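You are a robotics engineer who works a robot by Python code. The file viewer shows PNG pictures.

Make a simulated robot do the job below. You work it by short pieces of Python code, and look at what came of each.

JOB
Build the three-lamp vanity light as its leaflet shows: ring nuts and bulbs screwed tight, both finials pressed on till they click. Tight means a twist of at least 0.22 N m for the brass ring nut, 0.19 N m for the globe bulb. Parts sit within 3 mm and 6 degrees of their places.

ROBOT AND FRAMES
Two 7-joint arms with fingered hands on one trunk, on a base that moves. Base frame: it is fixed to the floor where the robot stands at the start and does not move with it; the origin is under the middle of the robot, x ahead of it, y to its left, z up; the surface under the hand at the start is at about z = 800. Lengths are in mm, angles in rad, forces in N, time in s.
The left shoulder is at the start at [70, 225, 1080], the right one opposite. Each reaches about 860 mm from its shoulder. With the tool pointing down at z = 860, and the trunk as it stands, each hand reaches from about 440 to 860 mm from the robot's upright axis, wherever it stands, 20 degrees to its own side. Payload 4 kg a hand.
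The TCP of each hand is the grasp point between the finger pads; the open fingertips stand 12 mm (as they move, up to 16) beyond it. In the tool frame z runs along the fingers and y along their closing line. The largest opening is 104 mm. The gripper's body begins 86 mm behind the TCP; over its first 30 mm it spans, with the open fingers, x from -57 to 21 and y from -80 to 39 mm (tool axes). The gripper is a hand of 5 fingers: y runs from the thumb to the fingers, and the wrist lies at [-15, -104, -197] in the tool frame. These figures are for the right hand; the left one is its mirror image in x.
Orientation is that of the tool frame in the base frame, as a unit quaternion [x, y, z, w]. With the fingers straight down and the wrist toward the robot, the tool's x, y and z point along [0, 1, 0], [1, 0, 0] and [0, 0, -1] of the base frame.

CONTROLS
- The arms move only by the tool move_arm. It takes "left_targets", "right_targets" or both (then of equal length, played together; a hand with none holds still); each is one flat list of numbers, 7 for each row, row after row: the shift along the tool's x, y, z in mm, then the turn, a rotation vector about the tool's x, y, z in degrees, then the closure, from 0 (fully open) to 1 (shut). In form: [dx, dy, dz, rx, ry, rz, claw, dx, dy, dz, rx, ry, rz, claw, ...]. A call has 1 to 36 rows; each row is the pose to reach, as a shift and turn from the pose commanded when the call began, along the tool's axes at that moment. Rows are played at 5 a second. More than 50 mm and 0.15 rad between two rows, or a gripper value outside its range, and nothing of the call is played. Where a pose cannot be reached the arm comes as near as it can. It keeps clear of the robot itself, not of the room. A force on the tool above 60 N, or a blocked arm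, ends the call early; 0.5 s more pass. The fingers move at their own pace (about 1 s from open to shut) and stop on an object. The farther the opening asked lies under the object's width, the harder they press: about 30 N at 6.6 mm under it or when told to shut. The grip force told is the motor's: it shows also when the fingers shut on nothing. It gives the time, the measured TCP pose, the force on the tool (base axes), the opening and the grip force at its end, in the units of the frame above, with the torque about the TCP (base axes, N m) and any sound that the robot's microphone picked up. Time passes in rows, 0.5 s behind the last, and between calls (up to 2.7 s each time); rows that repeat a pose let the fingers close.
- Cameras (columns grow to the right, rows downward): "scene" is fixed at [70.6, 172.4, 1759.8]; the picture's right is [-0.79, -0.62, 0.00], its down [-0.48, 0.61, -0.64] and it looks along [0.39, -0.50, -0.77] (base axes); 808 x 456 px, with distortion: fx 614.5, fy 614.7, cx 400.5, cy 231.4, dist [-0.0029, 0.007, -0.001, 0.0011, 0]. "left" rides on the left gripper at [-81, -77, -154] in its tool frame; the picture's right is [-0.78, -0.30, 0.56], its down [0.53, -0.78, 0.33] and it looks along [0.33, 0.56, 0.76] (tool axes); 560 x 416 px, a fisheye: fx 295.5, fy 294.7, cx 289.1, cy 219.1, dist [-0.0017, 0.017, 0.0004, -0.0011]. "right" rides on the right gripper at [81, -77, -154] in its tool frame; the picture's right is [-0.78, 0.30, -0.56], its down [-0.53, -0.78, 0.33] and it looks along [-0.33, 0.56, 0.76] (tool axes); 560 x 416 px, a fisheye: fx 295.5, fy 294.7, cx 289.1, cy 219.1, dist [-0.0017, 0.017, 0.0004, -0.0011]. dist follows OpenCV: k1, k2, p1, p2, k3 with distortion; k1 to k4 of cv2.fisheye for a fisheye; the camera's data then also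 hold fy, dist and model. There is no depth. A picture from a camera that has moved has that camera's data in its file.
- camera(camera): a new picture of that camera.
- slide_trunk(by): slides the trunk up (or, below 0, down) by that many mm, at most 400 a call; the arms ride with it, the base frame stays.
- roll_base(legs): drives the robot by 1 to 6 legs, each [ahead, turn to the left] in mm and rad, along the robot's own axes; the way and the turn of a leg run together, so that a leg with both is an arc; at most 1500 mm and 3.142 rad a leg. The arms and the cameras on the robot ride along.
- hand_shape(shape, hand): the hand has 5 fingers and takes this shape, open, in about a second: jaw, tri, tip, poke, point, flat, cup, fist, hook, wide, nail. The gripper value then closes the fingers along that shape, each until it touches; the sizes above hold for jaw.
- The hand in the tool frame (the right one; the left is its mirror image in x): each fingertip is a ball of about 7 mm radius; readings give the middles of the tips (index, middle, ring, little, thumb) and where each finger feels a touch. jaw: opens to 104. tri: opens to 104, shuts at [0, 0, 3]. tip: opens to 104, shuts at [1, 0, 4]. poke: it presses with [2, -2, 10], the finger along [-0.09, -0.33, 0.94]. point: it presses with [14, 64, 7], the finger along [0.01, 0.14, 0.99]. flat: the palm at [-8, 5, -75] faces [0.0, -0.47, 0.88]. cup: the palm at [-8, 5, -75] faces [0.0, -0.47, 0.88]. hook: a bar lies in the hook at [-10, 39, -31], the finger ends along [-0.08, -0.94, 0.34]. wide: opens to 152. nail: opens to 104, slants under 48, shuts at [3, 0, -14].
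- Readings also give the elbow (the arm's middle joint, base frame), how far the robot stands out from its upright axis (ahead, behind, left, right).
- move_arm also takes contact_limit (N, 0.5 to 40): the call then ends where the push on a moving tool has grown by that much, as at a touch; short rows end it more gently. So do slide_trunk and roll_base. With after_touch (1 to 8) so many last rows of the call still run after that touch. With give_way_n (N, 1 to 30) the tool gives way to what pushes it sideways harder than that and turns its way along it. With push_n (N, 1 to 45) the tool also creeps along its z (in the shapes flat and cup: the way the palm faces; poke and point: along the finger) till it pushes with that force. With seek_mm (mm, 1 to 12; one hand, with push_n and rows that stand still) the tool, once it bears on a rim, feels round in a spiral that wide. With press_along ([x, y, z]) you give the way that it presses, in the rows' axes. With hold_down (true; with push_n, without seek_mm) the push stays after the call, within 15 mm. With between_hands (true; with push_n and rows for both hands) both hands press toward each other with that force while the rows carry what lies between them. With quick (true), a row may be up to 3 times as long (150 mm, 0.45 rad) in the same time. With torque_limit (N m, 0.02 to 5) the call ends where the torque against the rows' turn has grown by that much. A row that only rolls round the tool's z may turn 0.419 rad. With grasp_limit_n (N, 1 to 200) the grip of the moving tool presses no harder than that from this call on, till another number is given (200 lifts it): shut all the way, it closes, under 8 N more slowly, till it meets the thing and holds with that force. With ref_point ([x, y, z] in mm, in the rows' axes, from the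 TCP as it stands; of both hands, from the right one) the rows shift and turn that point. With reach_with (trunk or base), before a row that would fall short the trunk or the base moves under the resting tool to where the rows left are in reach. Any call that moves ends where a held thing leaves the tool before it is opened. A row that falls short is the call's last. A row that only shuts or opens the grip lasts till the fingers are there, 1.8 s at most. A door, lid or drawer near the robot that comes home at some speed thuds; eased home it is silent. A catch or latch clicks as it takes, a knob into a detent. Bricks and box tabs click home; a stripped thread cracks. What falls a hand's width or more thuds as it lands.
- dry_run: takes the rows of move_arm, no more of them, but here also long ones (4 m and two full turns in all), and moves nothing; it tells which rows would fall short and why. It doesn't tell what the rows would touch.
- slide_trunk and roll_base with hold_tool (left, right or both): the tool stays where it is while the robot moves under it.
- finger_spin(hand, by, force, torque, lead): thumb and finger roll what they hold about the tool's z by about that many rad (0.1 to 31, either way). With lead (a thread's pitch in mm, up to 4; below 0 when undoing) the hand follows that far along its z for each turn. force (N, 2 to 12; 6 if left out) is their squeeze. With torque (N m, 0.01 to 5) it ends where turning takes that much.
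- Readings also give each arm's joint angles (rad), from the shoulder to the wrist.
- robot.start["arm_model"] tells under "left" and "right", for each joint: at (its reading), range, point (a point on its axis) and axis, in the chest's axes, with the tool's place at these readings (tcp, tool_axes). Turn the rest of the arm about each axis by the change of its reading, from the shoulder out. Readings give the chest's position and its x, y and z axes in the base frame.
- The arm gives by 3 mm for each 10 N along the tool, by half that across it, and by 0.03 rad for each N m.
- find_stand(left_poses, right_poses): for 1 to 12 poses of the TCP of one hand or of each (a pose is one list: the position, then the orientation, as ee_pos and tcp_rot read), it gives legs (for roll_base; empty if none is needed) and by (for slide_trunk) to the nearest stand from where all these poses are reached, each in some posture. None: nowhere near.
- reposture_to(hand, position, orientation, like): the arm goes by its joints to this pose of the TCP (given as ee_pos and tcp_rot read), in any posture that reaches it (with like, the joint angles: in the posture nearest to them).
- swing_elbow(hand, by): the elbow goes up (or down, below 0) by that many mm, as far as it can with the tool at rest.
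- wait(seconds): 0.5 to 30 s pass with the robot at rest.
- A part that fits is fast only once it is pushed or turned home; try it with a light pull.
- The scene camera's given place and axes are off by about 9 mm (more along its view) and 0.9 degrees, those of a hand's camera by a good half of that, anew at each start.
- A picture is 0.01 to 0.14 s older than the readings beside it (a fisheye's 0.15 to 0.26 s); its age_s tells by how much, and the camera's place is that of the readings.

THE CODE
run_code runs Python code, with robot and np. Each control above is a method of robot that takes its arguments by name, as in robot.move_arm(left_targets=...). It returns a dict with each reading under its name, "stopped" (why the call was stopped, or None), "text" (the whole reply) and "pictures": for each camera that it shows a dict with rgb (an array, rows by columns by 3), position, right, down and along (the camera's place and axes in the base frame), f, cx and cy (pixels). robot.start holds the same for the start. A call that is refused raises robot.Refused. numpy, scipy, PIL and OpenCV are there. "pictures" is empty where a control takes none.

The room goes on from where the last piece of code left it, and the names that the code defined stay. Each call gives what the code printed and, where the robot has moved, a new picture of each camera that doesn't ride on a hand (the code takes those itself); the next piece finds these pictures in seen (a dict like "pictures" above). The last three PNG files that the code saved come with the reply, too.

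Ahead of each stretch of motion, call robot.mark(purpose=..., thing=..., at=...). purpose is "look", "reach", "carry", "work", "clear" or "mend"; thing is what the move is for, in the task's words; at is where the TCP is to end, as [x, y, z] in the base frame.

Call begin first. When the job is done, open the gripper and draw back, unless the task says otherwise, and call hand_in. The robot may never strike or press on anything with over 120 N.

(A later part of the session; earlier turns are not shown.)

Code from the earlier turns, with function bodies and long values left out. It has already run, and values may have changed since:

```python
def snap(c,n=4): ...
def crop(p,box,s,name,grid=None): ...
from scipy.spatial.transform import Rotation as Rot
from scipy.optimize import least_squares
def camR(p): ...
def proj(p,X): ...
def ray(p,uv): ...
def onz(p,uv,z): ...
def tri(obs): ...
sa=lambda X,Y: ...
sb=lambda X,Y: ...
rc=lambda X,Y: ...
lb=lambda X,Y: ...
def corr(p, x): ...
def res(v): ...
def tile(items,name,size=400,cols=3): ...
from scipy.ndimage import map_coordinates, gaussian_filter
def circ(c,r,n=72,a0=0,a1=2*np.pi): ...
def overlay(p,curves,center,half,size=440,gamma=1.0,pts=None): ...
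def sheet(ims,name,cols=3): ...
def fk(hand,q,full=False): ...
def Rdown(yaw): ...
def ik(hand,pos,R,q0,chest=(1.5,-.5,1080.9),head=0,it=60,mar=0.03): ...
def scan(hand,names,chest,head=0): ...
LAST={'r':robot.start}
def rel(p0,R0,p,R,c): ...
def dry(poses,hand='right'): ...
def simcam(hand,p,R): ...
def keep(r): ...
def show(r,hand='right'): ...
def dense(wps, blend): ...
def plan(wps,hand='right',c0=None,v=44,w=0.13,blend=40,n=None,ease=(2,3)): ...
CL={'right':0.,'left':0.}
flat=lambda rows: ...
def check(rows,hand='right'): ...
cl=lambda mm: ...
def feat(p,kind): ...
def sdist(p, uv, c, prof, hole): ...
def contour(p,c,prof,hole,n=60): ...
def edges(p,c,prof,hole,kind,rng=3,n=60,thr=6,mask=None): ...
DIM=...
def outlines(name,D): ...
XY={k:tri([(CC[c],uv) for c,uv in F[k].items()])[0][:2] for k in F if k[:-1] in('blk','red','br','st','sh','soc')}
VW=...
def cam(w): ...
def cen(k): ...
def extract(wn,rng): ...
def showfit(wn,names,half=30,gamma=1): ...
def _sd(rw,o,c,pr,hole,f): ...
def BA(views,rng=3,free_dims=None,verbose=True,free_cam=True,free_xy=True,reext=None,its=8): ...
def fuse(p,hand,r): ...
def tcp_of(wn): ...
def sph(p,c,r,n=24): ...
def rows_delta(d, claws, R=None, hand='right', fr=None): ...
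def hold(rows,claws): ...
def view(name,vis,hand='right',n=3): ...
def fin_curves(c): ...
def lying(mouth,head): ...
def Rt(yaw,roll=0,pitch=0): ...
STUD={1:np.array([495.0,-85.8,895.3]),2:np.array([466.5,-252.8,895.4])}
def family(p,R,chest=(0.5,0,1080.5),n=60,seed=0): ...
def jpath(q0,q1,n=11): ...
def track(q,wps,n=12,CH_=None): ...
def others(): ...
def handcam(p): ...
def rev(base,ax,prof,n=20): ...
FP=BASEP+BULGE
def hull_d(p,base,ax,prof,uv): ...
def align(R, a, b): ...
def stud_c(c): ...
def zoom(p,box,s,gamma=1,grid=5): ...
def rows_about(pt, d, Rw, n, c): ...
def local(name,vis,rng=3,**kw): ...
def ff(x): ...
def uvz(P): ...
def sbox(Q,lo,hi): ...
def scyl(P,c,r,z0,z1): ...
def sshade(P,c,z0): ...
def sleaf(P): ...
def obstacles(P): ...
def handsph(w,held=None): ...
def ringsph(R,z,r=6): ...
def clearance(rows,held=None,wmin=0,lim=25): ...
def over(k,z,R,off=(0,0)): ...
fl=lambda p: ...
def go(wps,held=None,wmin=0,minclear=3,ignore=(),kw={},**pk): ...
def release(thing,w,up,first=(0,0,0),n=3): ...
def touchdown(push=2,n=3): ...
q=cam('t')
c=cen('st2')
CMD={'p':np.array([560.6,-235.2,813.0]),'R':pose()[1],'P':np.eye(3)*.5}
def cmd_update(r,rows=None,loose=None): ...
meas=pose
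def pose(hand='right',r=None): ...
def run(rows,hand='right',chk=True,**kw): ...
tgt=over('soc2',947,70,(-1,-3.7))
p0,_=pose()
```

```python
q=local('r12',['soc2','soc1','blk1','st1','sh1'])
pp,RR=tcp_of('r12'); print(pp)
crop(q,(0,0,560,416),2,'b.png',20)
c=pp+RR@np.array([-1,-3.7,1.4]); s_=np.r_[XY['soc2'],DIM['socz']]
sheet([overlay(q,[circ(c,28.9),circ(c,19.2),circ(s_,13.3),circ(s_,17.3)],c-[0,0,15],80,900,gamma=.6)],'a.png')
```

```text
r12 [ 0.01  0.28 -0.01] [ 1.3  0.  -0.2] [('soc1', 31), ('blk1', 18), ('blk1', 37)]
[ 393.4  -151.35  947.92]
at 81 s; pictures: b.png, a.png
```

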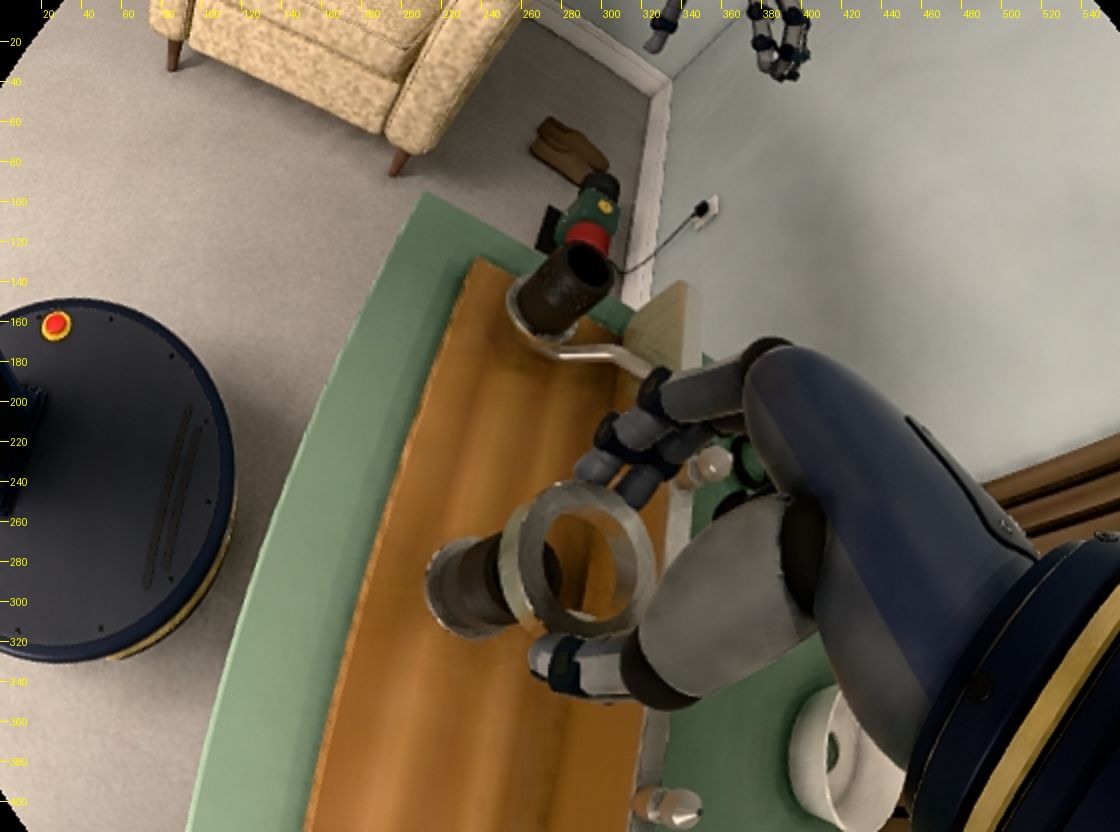

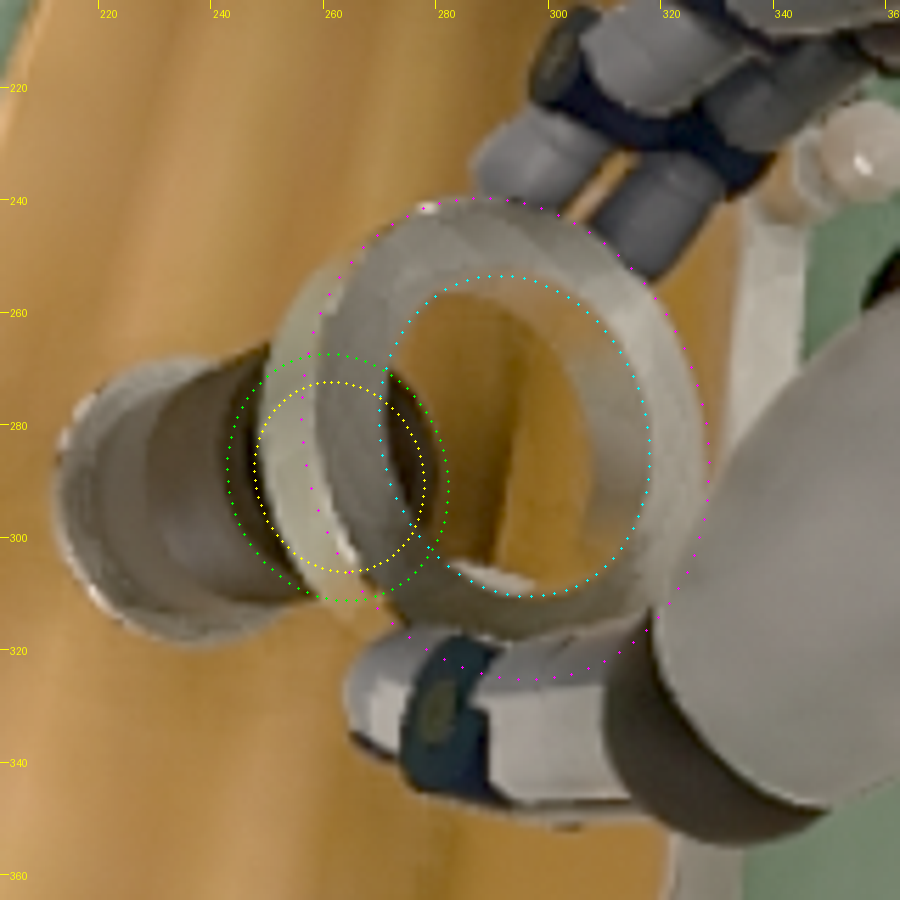

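```python
def cedges(p,U,Nn,rng,thr=2.5,gam=.6):
    key='_fc'
    if key not in p: p[key]=gaussian_filter(255*(p['rgb']/255.)**gam,(.5,.5,0))
    f=p[key]; t=np.arange(-rng-1,rng+1.01,.2); Pp=U[:,None]+Nn[:,None]*t[None,:,None]
    val=np.stack([map_coordinates(f[...,k],[Pp[...,1],Pp[...,0]],order=1,mode='nearest') for k in range(3)],-1)
    g=np.linalg.norm(np.gradient(gaussian_filter(val,(0,2.5,0)),axis=1)/.2,axis=2)
    g=g*np.exp(-.5*(t/(1.5*rng))**2)[None]; out=[]
    H,W=f.shape[:2]
    for i in range(len(U)):
        if not(3<U[i,0]<W-4 and 3<U[i,1]<H-4): continue
        j=5+np.argmax(g[i,5:-5])
        if j in(5,len(t)-6) or g[i,j]<thr: continue
        a,b,cc=g[i,j-1:j+2]; out.append(U[i]+Nn[i]*(t[j]+.1*(a-cc)/(a-2*b+cc-1e-9)))
    return np.array(out).reshape(-1,2)
def incam(p,c,tilt):
    # camera in the frame of a part at c, tilted by tilt (rad about x,y)
    Rr=Rot.from_rotvec([tilt[0],tilt[1],0]).as_matrix(); q=dict(p); q['position']=Rr.T@(np.array(p['position'])-c)
    q['right'],q['down'],q['along']=(Rr.T@camR(p)).T; return q
def handmask(q,pp,RR,tips,pad=1.5):
    # spheres of the fingers, as a test on pixels
    tips=np.array(tips,float); S=[]
    for i in (0,1):
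        t_=tips[i]
        if t_[2]<-20: continue
        for u in np.linspace(0,1,6): S.append(np.r_[t_+u*(np.array([t_[0],max(36,t_[1]+6),-38])-t_),7.5+2*u])
    t_=tips[4]
    for u in np.linspace(0,1,8): S.append(np.r_[t_+u*(np.array([3,min(-42,t_[1]*.75-12),-40])-t_),8.5+3*u])
    S+=[np.array([2,min(-42,t_[1]*.5-22),z,r_]) for z,r_ in((-48,17),(-62,20),(-80,21))]
    S=np.array(S); Cn=S[:,:3]@RR.T+pp-q['position']
    def f(uv):
        r=ray(q,uv); d=np.linalg.norm(Cn[None]-r[:,None]*(r@Cn.T)[...,None],axis=2)-S[:,3]-pad
        return d.min(1)<0
    return f
def fit_rev(p,c,outl,sig=(5,5,1),tsig=1e-4,masks=(),rngs=(4,2.5,1.5),tilt=(0,0),n=72):
    c0=np.array(c,float); t0=np.array(tilt,float); x=np.r_[c0,t0]; Z=np.zeros(3)
    cedges(p,np.zeros((0,2)),np.zeros((0,2)),1)
    for rng in rngs:
        qq=incam(p,x[:3],x[3:]); E=[]
        for prof,hole in outl:
            U,Nn=contour(qq,Z,prof,hole,n); k=np.ones(len(U),bool)
            for m_ in masks: k&=~m_(U)
            E.append(cedges(p,U[k],Nn[k],rng))
        def f(x,raw=False):
            qq=incam(p,x[:3],x[3:]); d=np.concatenate([sdist(qq,e,Z,prof,hole) for e,(prof,hole) in zip(E,outl) if len(e)])
            if raw: return d
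            d=d/(.25*rng+.05); return np.r_[np.sign(d)*np.sqrt(np.log1p(d*d))*.7,(x[:3]-c0)/np.array(sig),(x[3:]-t0)/tsig]
        o=least_squares(f,x,x_scale=[1,1,1,.02,.02],max_nfev=15); x=o.x
    d=f(x,True); return x,np.concatenate(E),np.median(np.abs(d))
def inside(p,c,prof,pad=1.5,holeprof=None):
    def f(uv):
        a=sdist(p,uv,np.array(c,float),prof,False)<pad
        if holeprof: a&=sdist(p,uv,np.array(c,float),holeprof,True)>-pad
        return a
    return f
RING={'st':(28.9,19.2,11.6),'blk':(25.8,18.8,7.0),'red':(25.4,19.2,8.0),'br':(26.8,19.0,12.2)}
def ring_outl(k):
    Ro,Ri,h=RING[k]; return [([(Ro,.7),(Ro,h-.7)],False),([(Ri,.5),(Ri,h-.5)],True)]
def outl_curves(x,outl):
    Rr=Rot.from_rotvec([x[3],x[4],0]).as_matrix(); return [circ([0,0,z],r_,48)@Rr.T+x[:3] for prof,_ in outl for r_,z in prof]
hm=handmask(q,pp,RR,LAST['r']['right_fingertips'])
c=pp+RR@np.array([-1,-3.7,13])
xr,Er,mr=fit_rev(q,c,ring_outl('st'),sig=(3,3,1.2),tsig=.03,masks=[hm]); print('ring',xr[:3],np.degrees(xr[3:]),mr,RR.T@(xr[:3]-pp))
rm=inside(q,xr[:3],ring_outl('st')[0][0],1.5,ring_outl('st')[1][0])
tube=[(17.3,904.4),(18,899),(18,858)]; fla=[(24,857.5),(24,856)]
s0=np.r_[XY['soc2'],0]
xs,Es,ms=fit_rev(q,s0,[(fla,False)],sig=(3,3,.3),masks=[hm,rm,inside(q,s0,tube)]); print('flange',xs[:3],ms)
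def cmask(q,c,z):
    def f(uv): return sdist(q,uv,np.r_[c[:2],0],[(18,z)],False)<3
    return f
xs2,Es2,ms=fit_rev(q,s0,[(tube,False)],sig=(3,3,.3),masks=[hm,rm,cmask(q,s0,858)]); print('tube',xs2[:3],ms)
sheet([overlay(q,outl_curves(xr,ring_outl('st'))+outl_curves(xs,[(fla,0)])+outl_curves(xs2,[(tube,0)]),c-[0,0,10],75,900,gamma=.6,pts=np.vstack([Er,Es,Es2]))],'a.png')
```

```text
ring [ 392.16 -155.14  936.35] [0.12 2.69] 0.1339363628053301 [-0.02 -4.02 11.57]
flange [ 392.71 -151.21   -0.02] 0.20374846554607998
tube [ 390.5  -152.29    0.02] 0.16804120686458082
at 81 s; pictures: a.png
```

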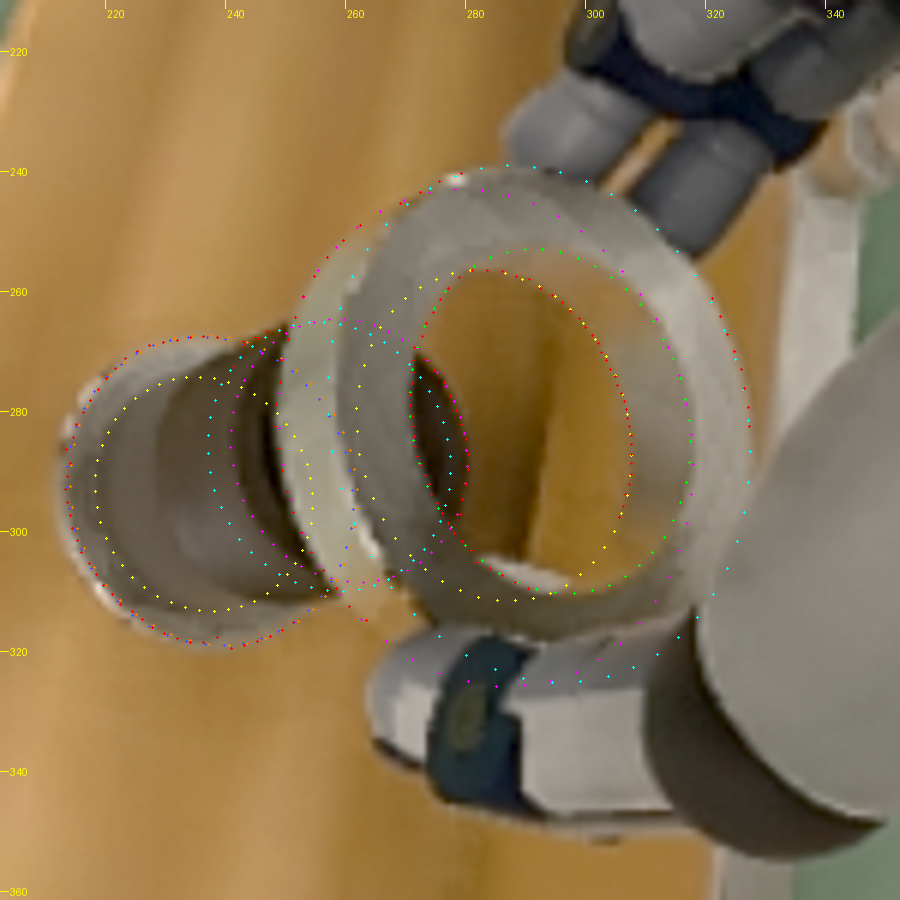

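```python
# socket outline from clear views
obsS=[]
for wn,k in (('r1','soc3'),('R0','soc3'),('R0','soc2'),('L0','soc2'),('l1','soc1'),('S0','soc1'),('S0','soc2'),('S0','soc3'),('r5','soc2'),('r11','soc2')):
    q_=cam(wn); s0=np.r_[XY[k],0]
    U,Nn=contour(q_,s0,[(24.3,857.5),(24.3,855)],False,72); kk=~inside(q_,s0,tube)(U); Ef=cedges(q_,U[kk],Nn[kk],2)
    U,Nn=contour(q_,s0,tube,False,72); kk=~cmask(q_,s0,858)(U); Et=cedges(q_,U[kk],Nn[kk],2)
    obsS.append((q_,s0,Ef,Et))
def ff(x):
    d=np.concatenate([np.r_[sdist(q_,Ef,s0,[(x[0],x[1]),(x[0],x[2])],False) if len(Ef) else [],sdist(q_,Et,s0,[(x[3],904.4),(x[4],901),(x[4],858)],False) if len(Et) else []] for q_,s0,Ef,Et in obsS])/.4
    return np.r_[np.sign(d)*np.sqrt(np.log1p(d*d)),(x-x0)/2]
x0=np.array([24.3,857.5,855,17.3,18]); o=least_squares(ff,x0); print(o.x)
FLA=[(o.x[0],o.x[1]),(o.x[0],o.x[2])]; TUBE=[(o.x[3],904.4),(o.x[4],901),(o.x[4],858)]
s0=np.r_[XY['soc2'],0]
xs,Es,ms=fit_rev(q,s0,[(FLA,False)],sig=(4,4,.3),masks=[hm,rm,inside(q,s0,TUBE)],rngs=(5,3,2,1.5)); print('flange',xs[:3],ms)
xs2,Es2,ms=fit_rev(q,s0,[(TUBE,False)],sig=(4,4,.3),masks=[hm,rm,cmask(q,s0,858)],rngs=(5,3,2,1.5)); print('tube',xs2[:3],ms)
view('l3',['sh1','blk1','red1','soc1'],'left'); BA(['l3'],2,free_dims=[],verbose=False,free_cam=False,free_xy=False)
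qs,ql=others(); ims=[]
for q_,h in ((qs,30),(ql,30)):
    hm_=handmask(q_,pp,RR,LAST['r']['right_fingertips'])
    x_,E_,m_=fit_rev(q_,xr[:3],ring_outl('st')[:1],sig=(3,3,1),tsig=.02,masks=[hm_],rngs=(2.5,1.5),tilt=xr[3:]); print(x_[:3],m_)
    ims.append(overlay(q_,outl_curves(x_,ring_outl('st'))+[circ(s0+[0,0,904.4],17.5)],x_[:3]-[0,0,15],h,660,gamma=.7,pts=E_))
sheet(ims,'a.png',2)
```

```text
[ 24.05 857.51 854.62  17.04  18.54]
flange [ 393.22 -150.99   -0.03] 0.2133000667195231
tube [ 390.72 -152.12    0.02] 0.18702613599376688
[ 390.99 -154.85  936.26] 0.13756606421376424
[ 392.67 -154.19  935.86] 0.07847695729304868
at 81 s; pictures: a.png
```

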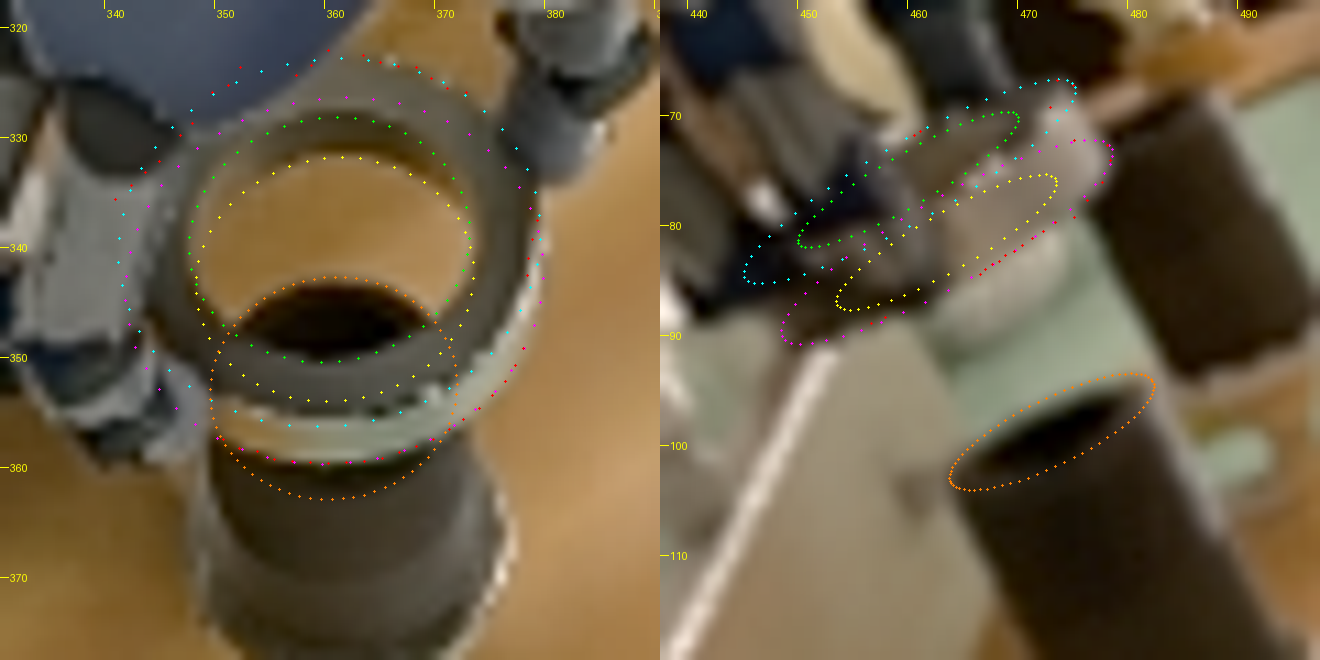

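```python
for wn,k in (('r1','soc3'),('R0','soc3'),('R0','soc2'),('L0','soc2'),('l1','soc1'),('S0','soc1'),('S0','soc2'),('S0','soc3'),('r5','soc2'),('r11','soc2'),('r12','soc1')):
    q_=cam(wn); s0=np.r_[XY[k],0]
    a,_,m1=fit_rev(q_,s0,[(FLA,False)],sig=(4,4,.01),masks=[inside(q_,s0,TUBE)],rngs=(2.5,1.5))
    b,_,m2=fit_rev(q_,s0,[(TUBE,False)],sig=(4,4,.01),masks=[cmask(q_,s0,858)],rngs=(2.5,1.5))
    c_,_,m3=fit_rev(q_,s0,[([(13.3,904.4)],False)],sig=(4,4,.01),rngs=(2,1.5))
    print(wn,k,'flange',a[:2]-s0[:2],'tube',b[:2]-s0[:2],'hole',c_[:2]-s0[:2],np.round([m1,m2,m3],2))
s0=np.r_[XY['soc2'],0]
x_,E_,m_=fit_rev(qs,xr[:3],ring_outl('st'),sig=(3,3,1),tsig=.02,masks=[handmask(qs,pp,RR,LAST['r']['right_fingertips'])],rngs=(2.5,1.5),tilt=xr[3:]); print(x_,m_)
sheet([overlay(cam('r12'),[circ(np.r_[XY['soc1'],904.4],13.3),circ(np.r_[XY['soc1'],904.4],17),circ(np.r_[XY['soc1'],857],24)]+rev(STUD[1]-[0,0,10],[0,0,1],FP[-5:]),np.r_[XY['soc1'],880]+[30,-40,0],75,660,gamma=.6),
 overlay(cam('r12'),rev(STUD[2]-[0,0,10],[0,0,1],FP),STUD[2],30,660,gamma=.6)],'a.png',2)
```

```text
r1 soc3 flange [-0.07  0.14] tube [-0.57  0.05] hole [-0.04 -0.06] [0.18 0.35 0.06]
R0 soc3 flange [3.21 0.67] tube [-0.57  0.09] hole [-0.03  0.09] [0.32 0.12 0.09]
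R0 soc2 flange [1.61 2.6 ] tube [-0.13 -0.32] hole [-0.08 -0.25] [0.28 0.11 0.1 ]
L0 soc2 flange [0.29 0.13] tube [0.63 0.26] hole [ 0.02 -0.09] [0.16 0.09 0.06]
l1 soc1 flange [ 1.09 -0.07] tube [-0.96  4.86] hole [ 0.85 -0.6 ] [0.18 0.6  0.17]
S0 soc1 flange [-0.36  0.16] tube [-0.08  0.34] hole [-0.12  0.07] [0.14 0.16 0.06]
S0 soc2 flange [ 2.47 -2.08] tube [-0.04  0.4 ] hole [-0.    0.11] [0.3  0.17 0.07]
S0 soc3 flange [ 2.78 -1.82] tube [-0.01  0.92] hole [0.11 0.05] [0.4  0.15 0.17]
r5 soc2 flange [-0.09  0.18] tube [-0.09 -0.04] hole [0.02 0.04] [0.09 0.26 0.16]
r11 soc2 flange [-0.14  0.17] tube [-0.04  0.01] hole [-0.    0.06] [0.12 0.25 0.15]
r12 soc1 flange [-1.49  1.04] tube [-2.66 -0.06] hole [-1.91  1.04] [0.24 0.27 0.13]
[ 390.93 -155.29  936.37    0.      0.04] 0.16119681067090733
at 81 s; pictures: a.png
```

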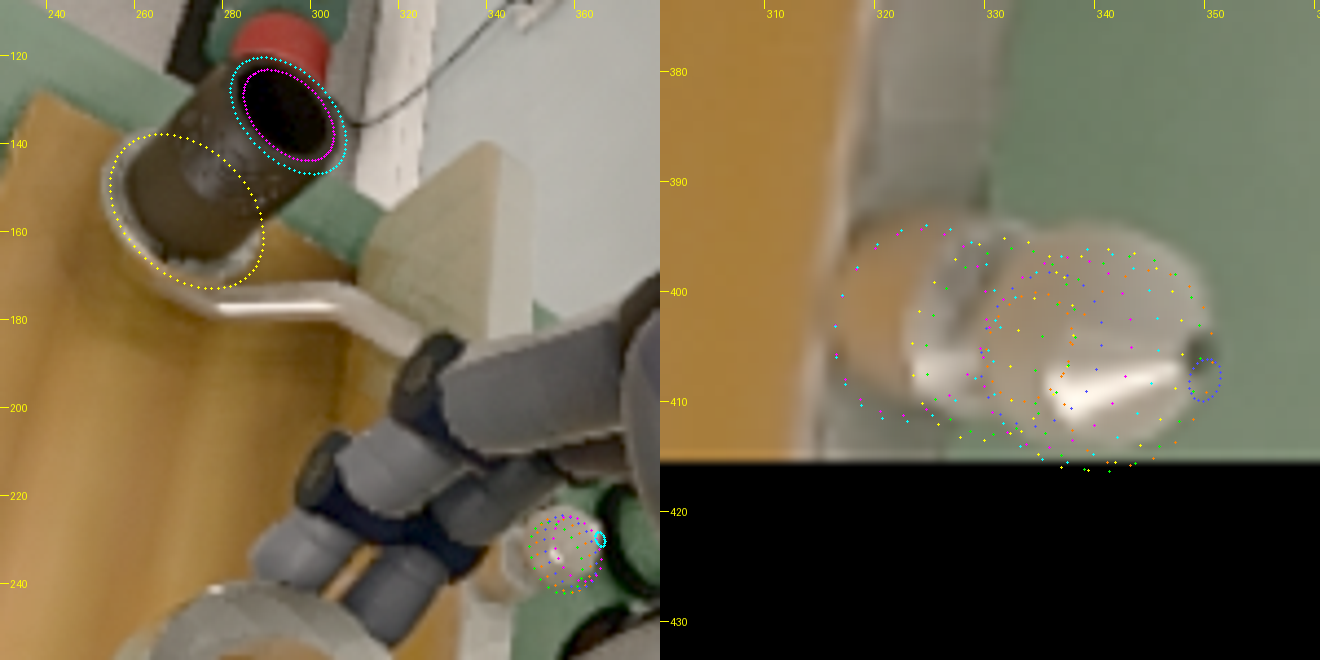

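```python
robot.mark(purpose='carry',thing='steel ring',at=fl(pose()[0]+[-.2,3.2,-25]))
r=run(rows_delta([-0.2,3.2,-25],[1]*3))
```

```text
t 82.3 stopped: None | pos [ 392.7 -147.8  919.5] yaw 70.4 z [ 0. -0. -1.] | F [0.3, -0.1, -0.6] T [-0.03, 0.01, -0.02] | open 50.0 grip 6.9
    right_fingertips: [[9.1, 28.0, 4.2], [-8.7, 28.7, 4.0], [-24.4, -5.4, -66.3], [-36.8, -5.8, -70.7], [-0.1, -37.3, 3.2]]
    right_touch: [[8.4, 22.2, 4.6], [-6.8, 24.7, 3.0], -, -, [0.3, -32.6, 3.6]]
    right joints allow a turn about the tool's z of: [0.698, -3.316]
at 82 s; pictures: scene
```

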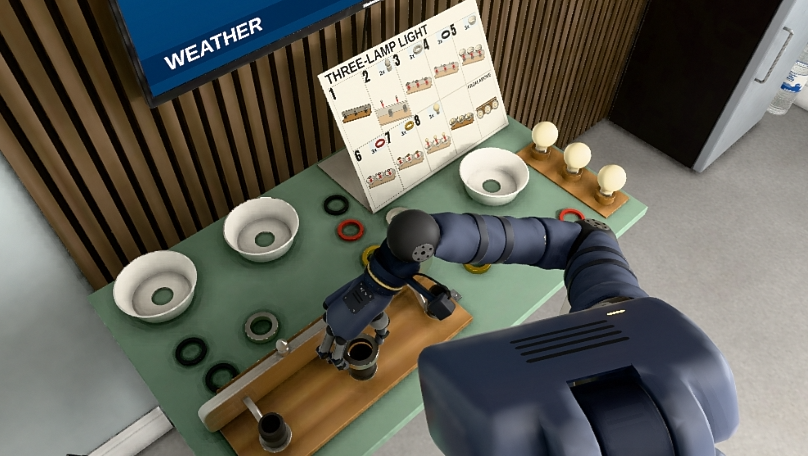

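```python
view('r13',['soc1']); q=cam('r13'); pp,RR=tcp_of('r13'); print(pp)
hm=handmask(q,pp,RR,LAST['r']['right_fingertips'])
xr,Er,mr=fit_rev(q,pp+RR@np.array([0,-4,12.5]),ring_outl('st'),sig=(3,3,1.2),tsig=.03,masks=[hm]); print('ring',xr[:3],np.degrees(xr[3:]),mr,RR.T@(xr[:3]-pp))
def ringmask(q,x,k,pad=1.5):
    qq=incam(q,x[:3],x[3:]); o_=ring_outl(k); return inside(qq,np.zeros(3),o_[0][0],pad,o_[1][0])
rm=ringmask(q,xr,'st'); s0=np.r_[XY['soc2'],0]
xs,Es,ms=fit_rev(q,s0,[(FLA,False)],sig=(4,4,.01),masks=[hm,rm,inside(q,s0,TUBE)],rngs=(5,3,2,1.5)); print('flange',xs[:3],ms)
xs2,Es2,ms=fit_rev(q,s0,[(TUBE,False)],sig=(4,4,.01),masks=[hm,rm,cmask(q,s0,858)],rngs=(5,3,2,1.5)); print('tube',xs2[:3],ms)
xs3,Es3,ms=fit_rev(q,xs2[:3],[([(13.3,904.4)],False)],sig=(4,4,.01),masks=[hm,rm],rngs=(2,1.5)); print('hole',xs3[:3],ms)
qs,ql=others()
x_,E_,m_=fit_rev(qs,xr[:3],ring_outl('st'),sig=(3,3,.01),tsig=.02,masks=[handmask(qs,pp,RR,LAST['r']['right_fingertips'])],rngs=(2.5,1.5),tilt=xr[3:]); print(x_,m_)
overlay(q,outl_curves(xr,ring_outl('st'))+outl_curves(xs,[(FLA,0)])+outl_curves(xs2,[(TUBE[:1],0)]),xr[:3],68,900,gamma=.5,pts=np.vstack([Er,Es,Es2,Es3])).save('a.png')
sheet([overlay(qs,outl_curves(x_,ring_outl('st'))+[circ(s0+[0,0,904.4],17)],xr[:3],28,600,gamma=.6),overlay(ql,outl_curves(xr,ring_outl('st'))+[circ(s0+[0,0,904.4],17)],xr[:3],28,600,gamma=.6)],'b.png')
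```

```text
[ 392.62 -147.48  920.4 ]
ring [ 391.39 -151.22  908.97] [-0.14  2.78] 0.159696032068351 [-0.06 -3.93 11.43]
flange [ 392.55 -151.52   -0.  ] 0.17787919665100332
tube [ 389.41 -153.41   -0.  ] 0.15760209696056915
hole [ 390.32 -153.57   -0.  ] 0.31758197557831613
[ 391.97 -152.24  908.97   -0.01    0.04] 0.16519841247225237
at 82 s; pictures: a.png, b.png
```

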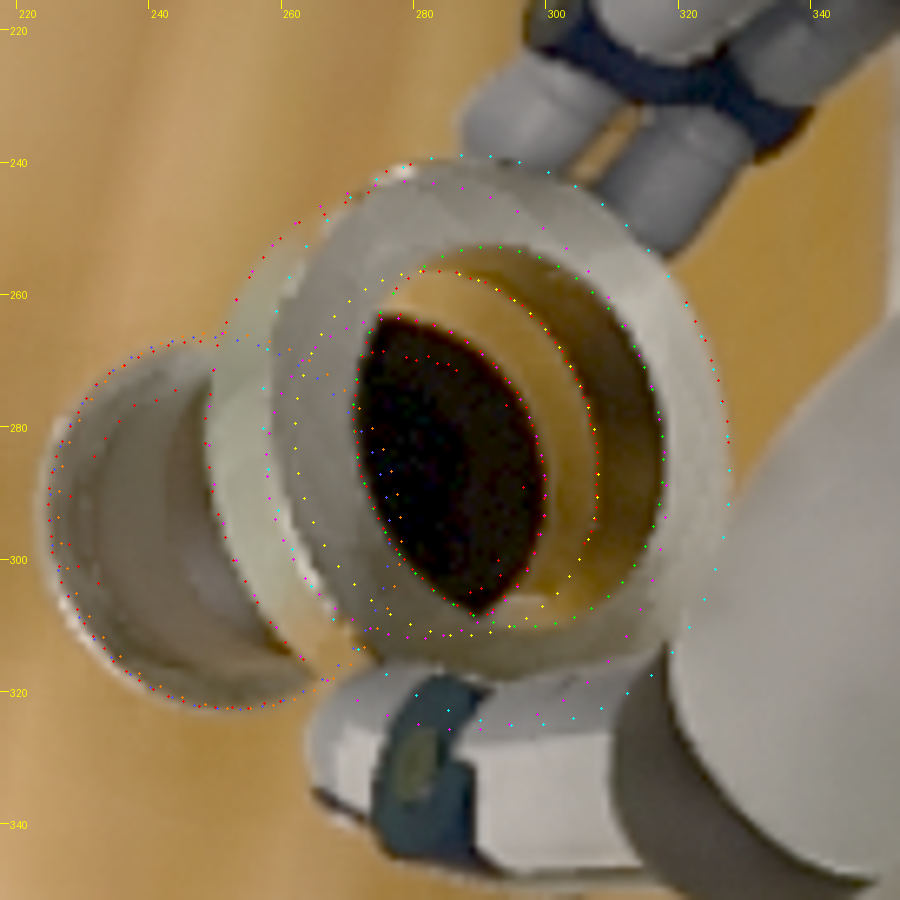

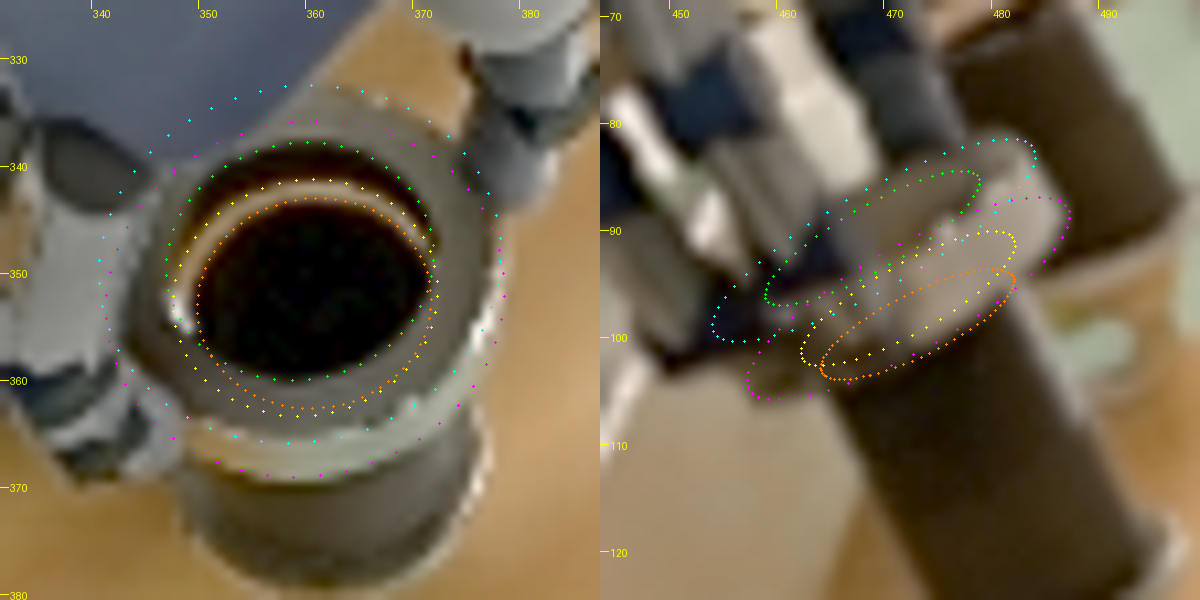

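```python
def lower(d,depth,lim=3,c=1,step=5,slow=6):
    R=pose()[1]; zs=list(np.arange(1,slow+.1,2.5))+list(np.arange(slow+step,depth-7,step))+list(np.arange(depth-6,depth+.1,2))
    rows=[list(R.T@np.array([d[0],d[1],-z]))+[0,0,0,c] for z in zs]
    return run(rows,contact_limit=lim)
robot.mark(purpose='carry',thing='steel ring',at=fl(pose()[0]+[-1.2,-1.3,-51]))
r=lower((-1.2,-1.3),54)
```

```text
t 85.9 stopped: stopped in row 15 (right hand): the force on the tool changed by as much as was asked; the commanded pose now lies on the row's line, as far along as the tool got | pos [ 390.4 -148.7  869.8] yaw 70.4 z [ 0. -0. -1.] | F [1.6, 0.4, 0.6] T [0.0, 0.01, -0.01] | open 50.3 grip 7.7
    right_fingertips: [[9.1, 28.0, 4.2], [-8.8, 28.2, 3.4], [-24.2, -3.8, -64.9], [-36.8, -5.8, -70.7], [-0.1, -37.3, 3.2]]
    right_touch: [[8.2, 23.0, 3.7], [-7.0, 24.4, 3.0], -, -, [0.9, -33.3, 2.9]]
    right joints allow a turn about the tool's z of: [1.396, -3.316]
    stopped in row 15 (right hand): the force on the tool changed by as much as was asked; the commanded pose now lies on the row's line, as far along as the tool got
at 86 s; pictures: scene
```

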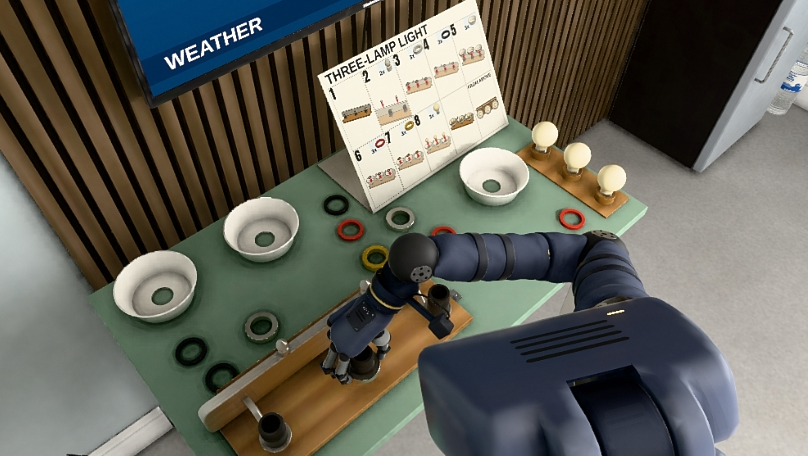

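```python
del VW['r12'],VW['r13']
def gone(k):
    # a part that has been moved is no landmark for later views
    GONE.add(k)
GONE={'sh2','st2'}
def pick(k,yaw,thing,w=78,zt_=812.8,via=(),R=None,hi=None,force=7,off=(0,-3.5),blend=None,**kw):
    R=Rdown(yaw) if R is None else R
    tgt=np.r_[XY[k],zt_]-np.r_[(R@np.array([off[0],off[1],0]))[:2],0]
    robot.mark(purpose='reach',thing=thing,at=fl(tgt))
    wps=list(via)+[(np.r_[tgt[:2],hi or 955],R,cl(w)),(tgt+[0,0,4],R,cl(w))]
    return go(wps,blend=blend or [45]*len(wps),**kw)
def see_ring(k,name=None):
    name=name or 't'
    view(name,[]); q=cam(name); pp,RR=tcp_of(name)
    if name=='t': del VW['t']
    hm=handmask(q,pp,RR,LAST['r']['right_fingertips']); kind=k[:-1]
    x,E,m_=fit_rev(q,cen(k),ring_outl(kind),sig=(4,4,.5),masks=[hm],rngs=(6,4,2.5,1.5))
    print('ring at',x[:3],'map',XY[k],'in tool',RR.T@(x[:3]-pp),'res',round(m_,2),'tcp',pp)
    overlay(q,outl_curves(x,ring_outl(kind)),x[:3],70,600,gamma=.6,pts=E).save('a.png')
    return x[:3]-pp,pp,RR
release('steel ring',76,62)
p0,_=pose()
pick('st3',55,'steel ring',via=[(p0+[0,-20,28],68,cl(78))],blend=[25,70])
```

```text
t 88.0 stopped: None | pos [ 389.2 -148.7  932.5] yaw 70.4 z [ 0. -0. -1.] | F [1.0, -0.7, 0.6] T [0.0, -0.01, -0.03] | open 75.8 grip 0.0
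    right_fingertips: [[8.9, 45.5, 4.4], [-8.3, 44.7, 2.6], [-24.6, -6.6, -54.8], [-36.0, -7.5, -62.1], [0.1, -45.8, 2.0]]
    right joints allow a turn about the tool's z of: [0.698, -3.316]
14 rows; clearance {'fin2': (23.6, 5, [9.0, 46.0, 4.0]), 'leaf': (18.4, 14, [-9.0, 46.0, 4.0])}
t 91.2 stopped: None | pos [ 566.7 -470.9  817. ] yaw 55.0 z [ 0.01  0.   -1.  ] | F [-0.8, 0.3, 0.3] T [-0.02, -0.02, -0.01] | open 77.9 grip 0.0
    right_fingertips: [[9.3, 45.8, 3.7], [-8.9, 45.4, 4.0], [-24.6, -6.6, -54.8], [-36.0, -7.5, -62.1], [-0.8, -47.3, 3.0]]
    right joints allow a turn about the tool's z of: [3.665, -0.524]
   q [0.693, 0.895, -0.403, 0.976, 1.546, -1.363, -1.257] elbow [223.0, -478.3, 1016.5]
at 91 s; pictures: scene
```

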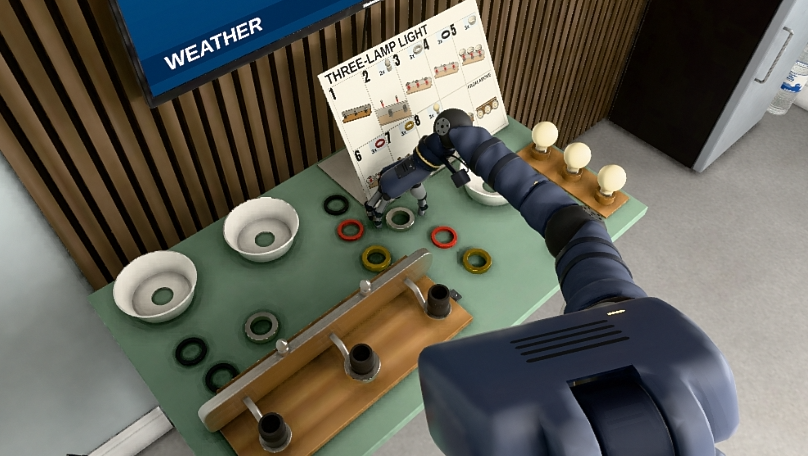

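```python
d,pp,RR=see_ring('st3')
```

```text
ring at [ 564.02 -470.73  799.56] map [ 565.11 -471.88] in tool [ 2.33 -1.27 16.83] res 0.25 tcp [ 566.58 -471.08  816.4 ]
at 91 s; pictures: a.png
```

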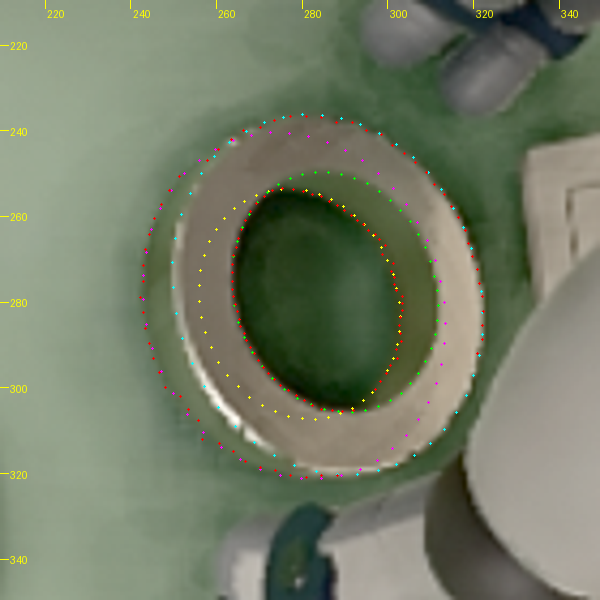

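```python
def grab(d,RR,off=(0,-3.5),h=12.6,force=7,n=3):
    dd=np.r_[d[:2]-(RR@np.array([off[0],off[1],0]))[:2],d[2]+h]
    rows=hold(rows_delta(dd,[CL['right']]*2,fr=[.7,1]),[1]*n)
    return run(rows,grasp_limit_n=force)
def held_centre(r,Ro):
    t=[a for a in r['right_touch'] if a is not None and not isinstance(a,str)]; t=np.array(t,float)
    o=least_squares(lambda c:np.r_[np.hypot(t[:,0]-c[0],t[:,1]-c[1])-Ro,c[0]*.3],[0,-3]); return o.x
r=grab(d,RR); GONE.add('st3'); print(r['right_touch'])
SOFF=np.array([-1.7,1.6,0])
def carry_ring(sock,kind,thing,yaw=70,gap=8,off=(0,-4),hi=962,via=None,R=None,zb=12.3,**kw):
    R=Rdown(yaw) if R is None else R
    tgt=np.r_[XY[sock],904.4+gap]+SOFF-R@np.array([off[0],off[1],zb]) if np.ndim(zb)==0 else None
    robot.mark(purpose='carry',thing=thing,at=fl(tgt)); p0,R0_=pose()
    wps=(via or [(np.r_[p0[:2],hi],R0_,1)])+[(np.r_[tgt[:2],hi],R,1),(tgt,R,1)]
    return go(wps,held=ringsph(RING[kind][0],7),wmin=2*RING[kind][0]-3,blend=[55]*(len(wps)-2)+[28],v=40,**kw)
assert r['right_opening']>45
r=carry_ring('soc3','st','steel ring')
```

```text
t 93.8 stopped: None | pos [ 566.1 -467.5  812.3] yaw 55.0 z [ 0.01  0.   -1.  ] | F [-0.6, -0.1, -0.6] T [0.01, 0.01, 0.01] | open 51.0 grip 7.1
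    right_fingertips: [[9.9, 32.3, 4.1], [-8.9, 32.4, 4.2], [-25.3, -6.8, -60.8], [-36.0, -6.7, -66.2], [0.2, -35.0, 3.0]]
    right_touch: [[6.6, 27.3, 4.3], [-7.5, 27.0, 4.4], -, -, [0.3, -28.2, 2.7]]
    right joints allow a turn about the tool's z of: [2.967, -0.524]
[[6.6, 27.3, 4.3], [-7.5, 27.0, 4.4], None, None, [0.3, -28.2, 2.7]]
13 rows; clearance {'leaf': (22.3, 1, [-9.0, 34.0, 4.0]), 'soc3': (7.2, 13, [-11.0, -20.0, 7.0])}
t 97.0 stopped: None | pos [ 363.6 -316.1  925.3] yaw 70.0 z [-0.  0. -1.] | F [0.0, -0.5, -0.3] T [0.01, -0.01, 0.03] | open 50.4 grip 6.8
    right_fingertips: [[9.2, 31.9, 4.0], [-8.9, 32.4, 4.2], [-25.0, -5.2, -64.4], [-36.5, -4.7, -69.2], [0.2, -35.0, 3.0]]
    right_touch: [[6.6, 27.5, 3.9], [-7.7, 27.2, 3.9], -, -, [-0.4, -29.2, 2.8]]
    right joints allow a turn about the tool's z of: [0.524, -2.967]
   q [0.152, 1.754, -0.442, 2.157, 2.138, -0.792, -1.004] elbow [81.1, -550.2, 1224.3]
at 97 s; pictures: scene
```

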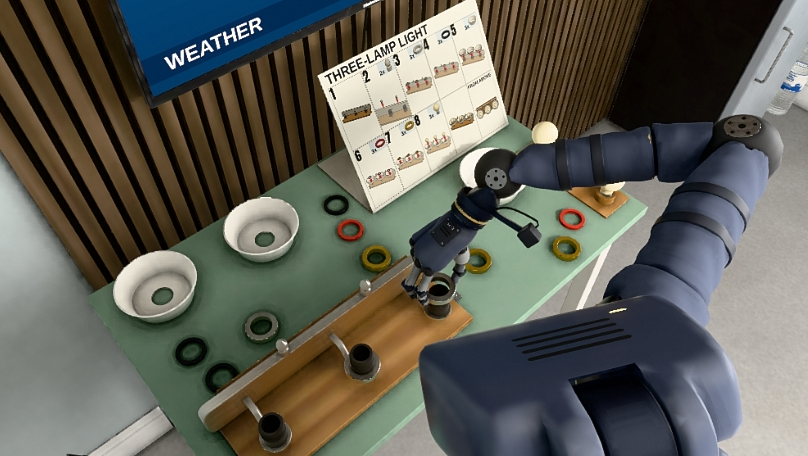

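```python
def aim(sock,kind,base=(0,-4,12),lower_outl=None,scene=True,tilt=(0,0)):
    view('t',[]); q=cam('t'); pp,RR=tcp_of('t'); del VW['t']; tips=LAST['r']['right_fingertips']
    hm=handmask(q,pp,RR,tips); ol=ring_outl(kind)
    xr,Er,mr=fit_rev(q,pp+RR@np.array(base,float),ol,sig=(3,3,1.0),tsig=.03,masks=[hm],rngs=(5,3,2,1.5),tilt=tilt); print('tcp',pp,'ring',xr[:3],'tilt',np.degrees(xr[3:]),'res %.2f'%mr,'in tool',RR.T@(xr[:3]-pp))
    rm=ringmask(q,xr,kind); s0=np.r_[XY[sock],0]+SOFF
    xt,Et,mt=fit_rev(q,s0,[(TUBE,False)],sig=(4,4,.01),masks=[hm,rm,cmask(q,s0,858 if lower_outl is None else lower_outl)],rngs=(5,3,2,1.5))
    xh,Eh,mh=fit_rev(q,xt[:3],[([(13.3,904.4)],False)],sig=(2,2,.01),masks=[hm,rm],rngs=(2.5,1.5))
    a=pp[:2]-q['position'][:2]; a/=np.linalg.norm(a); b=np.array([-a[1],a[0]])
    out={}
    for nm,x_,m_,n_ in (('tube',xt,mt,len(Et)),('hole',xh,mh,len(Eh)),('map',s0,0,0)):
        dd=x_[:2]-xr[:2]; out[nm]=dd; print(f'  socket-ring by {nm}',dd,'along %.1f across %.1f res %.2f n %d'%(dd@a,dd@b,m_,n_))
    ims=[overlay(q,outl_curves(xr,ol)+outl_curves(xt,[(TUBE[:1],0)]),xr[:3],62,640,gamma=.45,pts=np.vstack([Er,Et,Eh]))]
    qs,ql=others()
    try:
        x_,E_,m_=fit_rev(qs,xr[:3]-SOFF,ol,sig=(3,3,.01),tsig=.02,masks=[handmask(qs,pp-SOFF,RR,tips)],rngs=(2.5,1.5),tilt=xr[3:])
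        dd=XY[sock]-x_[:2]; out['scene']=dd; print('  socket-ring by scene',dd,'along %.1f across %.1f res %.2f n %d'%(dd@a,dd@b,m_,len(E_)))
        ims.append(overlay(qs,outl_curves(x_,ol)+[circ(np.r_[XY[sock],904.4],17)],xr[:3],26,640,gamma=.6,pts=E_))
    except Exception as ex: print(ex)
    sheet(ims,'a.png',2); out.update(a=a,b=b,xr=xr,pp=pp); return out
A=aim('soc3','st')
```

```text
tcp [ 362.93 -315.94  926.16] ring [ 363.18 -316.6   915.44] tilt [-0.55  1.17] res 0.15 in tool [-0.49 -0.54 10.72]
  socket-ring by tube [-0.55 -4.21] along -2.1 across -3.7 res 0.08 n 19
  socket-ring by hole [ 0.22 -3.7 ] along -1.2 across -3.5 res 0.27 n 11
  socket-ring by map [-0.5  -4.08] along -2.1 across -3.6 res 0.00 n 0
  socket-ring by scene [-0.32 -4.78] along -2.2 across -4.3 res 0.17 n 99
at 97 s; pictures: a.png
```

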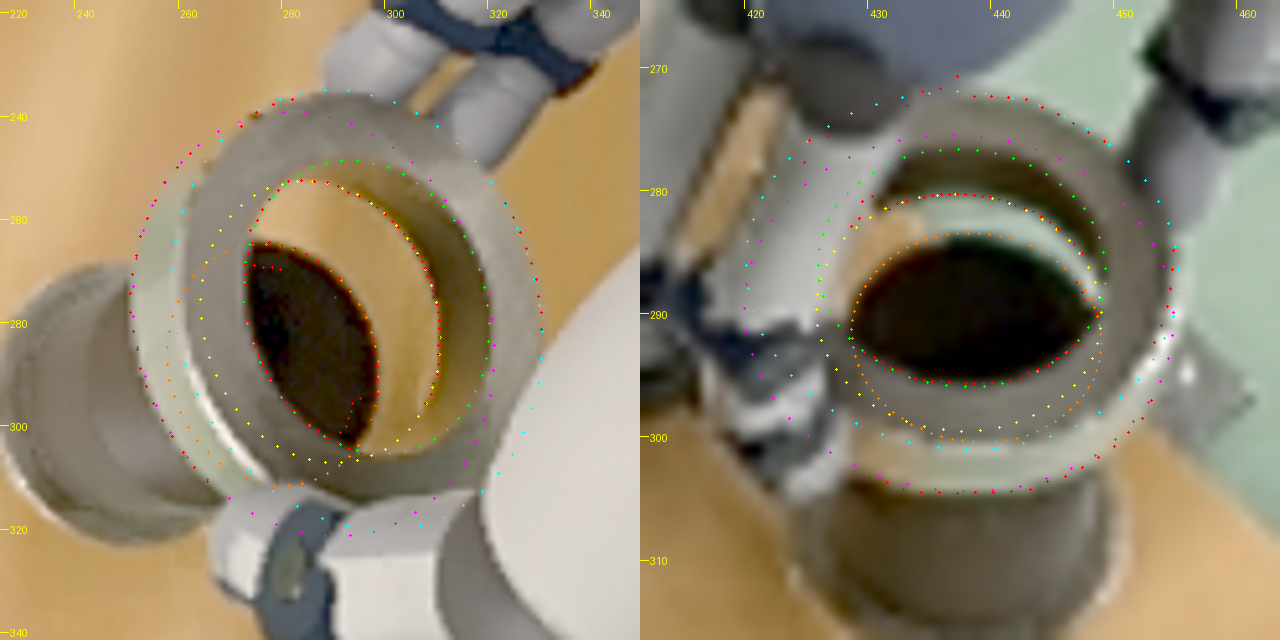

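```python
def lower(d,gap,depth,lim=3,c=1,step=5):
    # first sideways while above the socket, then straight down
    R=pose()[1]; z0=max(gap-4,1); zs=[z0*.5,z0]+list(np.arange(z0+2.5,gap+4,2.5)); zs+=list(np.arange(zs[-1]+step,depth-7,step))+list(np.arange(depth-6,depth+.1,2))
    rows=[list(R.T@np.array([d[0]*(.8 if i==0 else 1),d[1]*(.8 if i==0 else 1),-z]))+[0,0,0,c] for i,z in enumerate(zs)]
    return run(rows,contact_limit=lim)
robot.mark(purpose='carry',thing='steel ring',at=fl(pose()[0]+[-.3,-4.2,-56]))
r=lower((-0.3,-4.2),9,59); print(r['right_joint angles'],r['right_elbow'])
CH=np.array(r['chest position']); p0,_=pose()
track(r['right_joint angles'],[(p0+[0,0,90],70),((601,-119,955),70),((601,-119,815),70),((601,-119,960),70),((420,13,960),60),((420,13,870),60)]);
print(dry([(p0+[0,0,90],70),((601,-119,955),70),((601,-119,815),70),((601,-119,960),70),((420,13,960),60),((420,13,870),60)])['text'])
```

```text
t 100.8 stopped: stopped in row 16 (right hand): the force on the tool changed by as much as was asked; the commanded pose now lies on the row's line, as far along as the tool got | pos [ 363.9 -321.6  868. ] yaw 69.9 z [-0.  0. -1.] | F [-0.7, -0.3, 1.1] T [0.03, 0.0, -0.01] | open 50.0 grip 7.2
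    right_fingertips: [[9.2, 31.9, 4.0], [-8.9, 32.4, 4.2], [-25.5, -4.4, -65.1], [-36.5, -4.7, -69.2], [0.2, -35.0, 3.0]]
    right_touch: [[6.8, 27.6, 4.3], [-8.5, 26.9, 4.0], -, -, [0.5, -29.3, 3.2]]
    right joints allow a turn about the tool's z of: [0.349, -2.967]
    stopped in row 16 (right hand): the force on the tool changed by as much as was asked; the commanded pose now lies on the row's line, as far along as the tool got
[0.087, 1.635, -0.496, 2.1, 2.009, -0.749, -1.031] [84.1, -554.9, 1188.6]
True [ 364. -321.  958.] [ 0.22  1.81 -0.44  2.15  2.23 -0.84 -1.02] elbow [  71. -547. 1245.] wrist [ 342. -424. 1155.]
True [ 601 -119  955] [ 1.01  0.47 -0.68  1.42  1.3  -1.49 -0.58] elbow [ 332. -362. 1027.] wrist [ 579. -222. 1152.]
True [ 601 -119  815] [ 0.81  0.44 -0.72  1.29  1.23 -1.26 -0.77] elbow [ 300. -353.  974.] wrist [ 579. -222. 1012.]
True [ 601 -119  960] [ 1.02  0.47 -0.67  1.43  1.3  -1.5  -0.57] elbow [ 333. -362. 1029.] wrist [ 579. -222. 1157.]
True [420  13 960] [ 0.86  0.37 -0.85  2.14  0.94 -1.6   0.26] elbow [ 314. -329.  977.] wrist [ 381.  -85. 1157.]
True [420  13 870] [ 0.68  0.43 -0.94  2.09  0.78 -1.39  0.17] elbow [ 271. -347.  941.] wrist [ 381.  -85. 1067.]
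every row is in reach
right fingertips at the last pose, as now bent (base frame): [[427.0, 44.0, 867.0], [443.0, 36.0, 867.0], [439.0, -3.0, 936.0], [449.0, -10.0, 941.0], [402.0, -17.0, 868.0]]
at 101 s; pictures: scene
```

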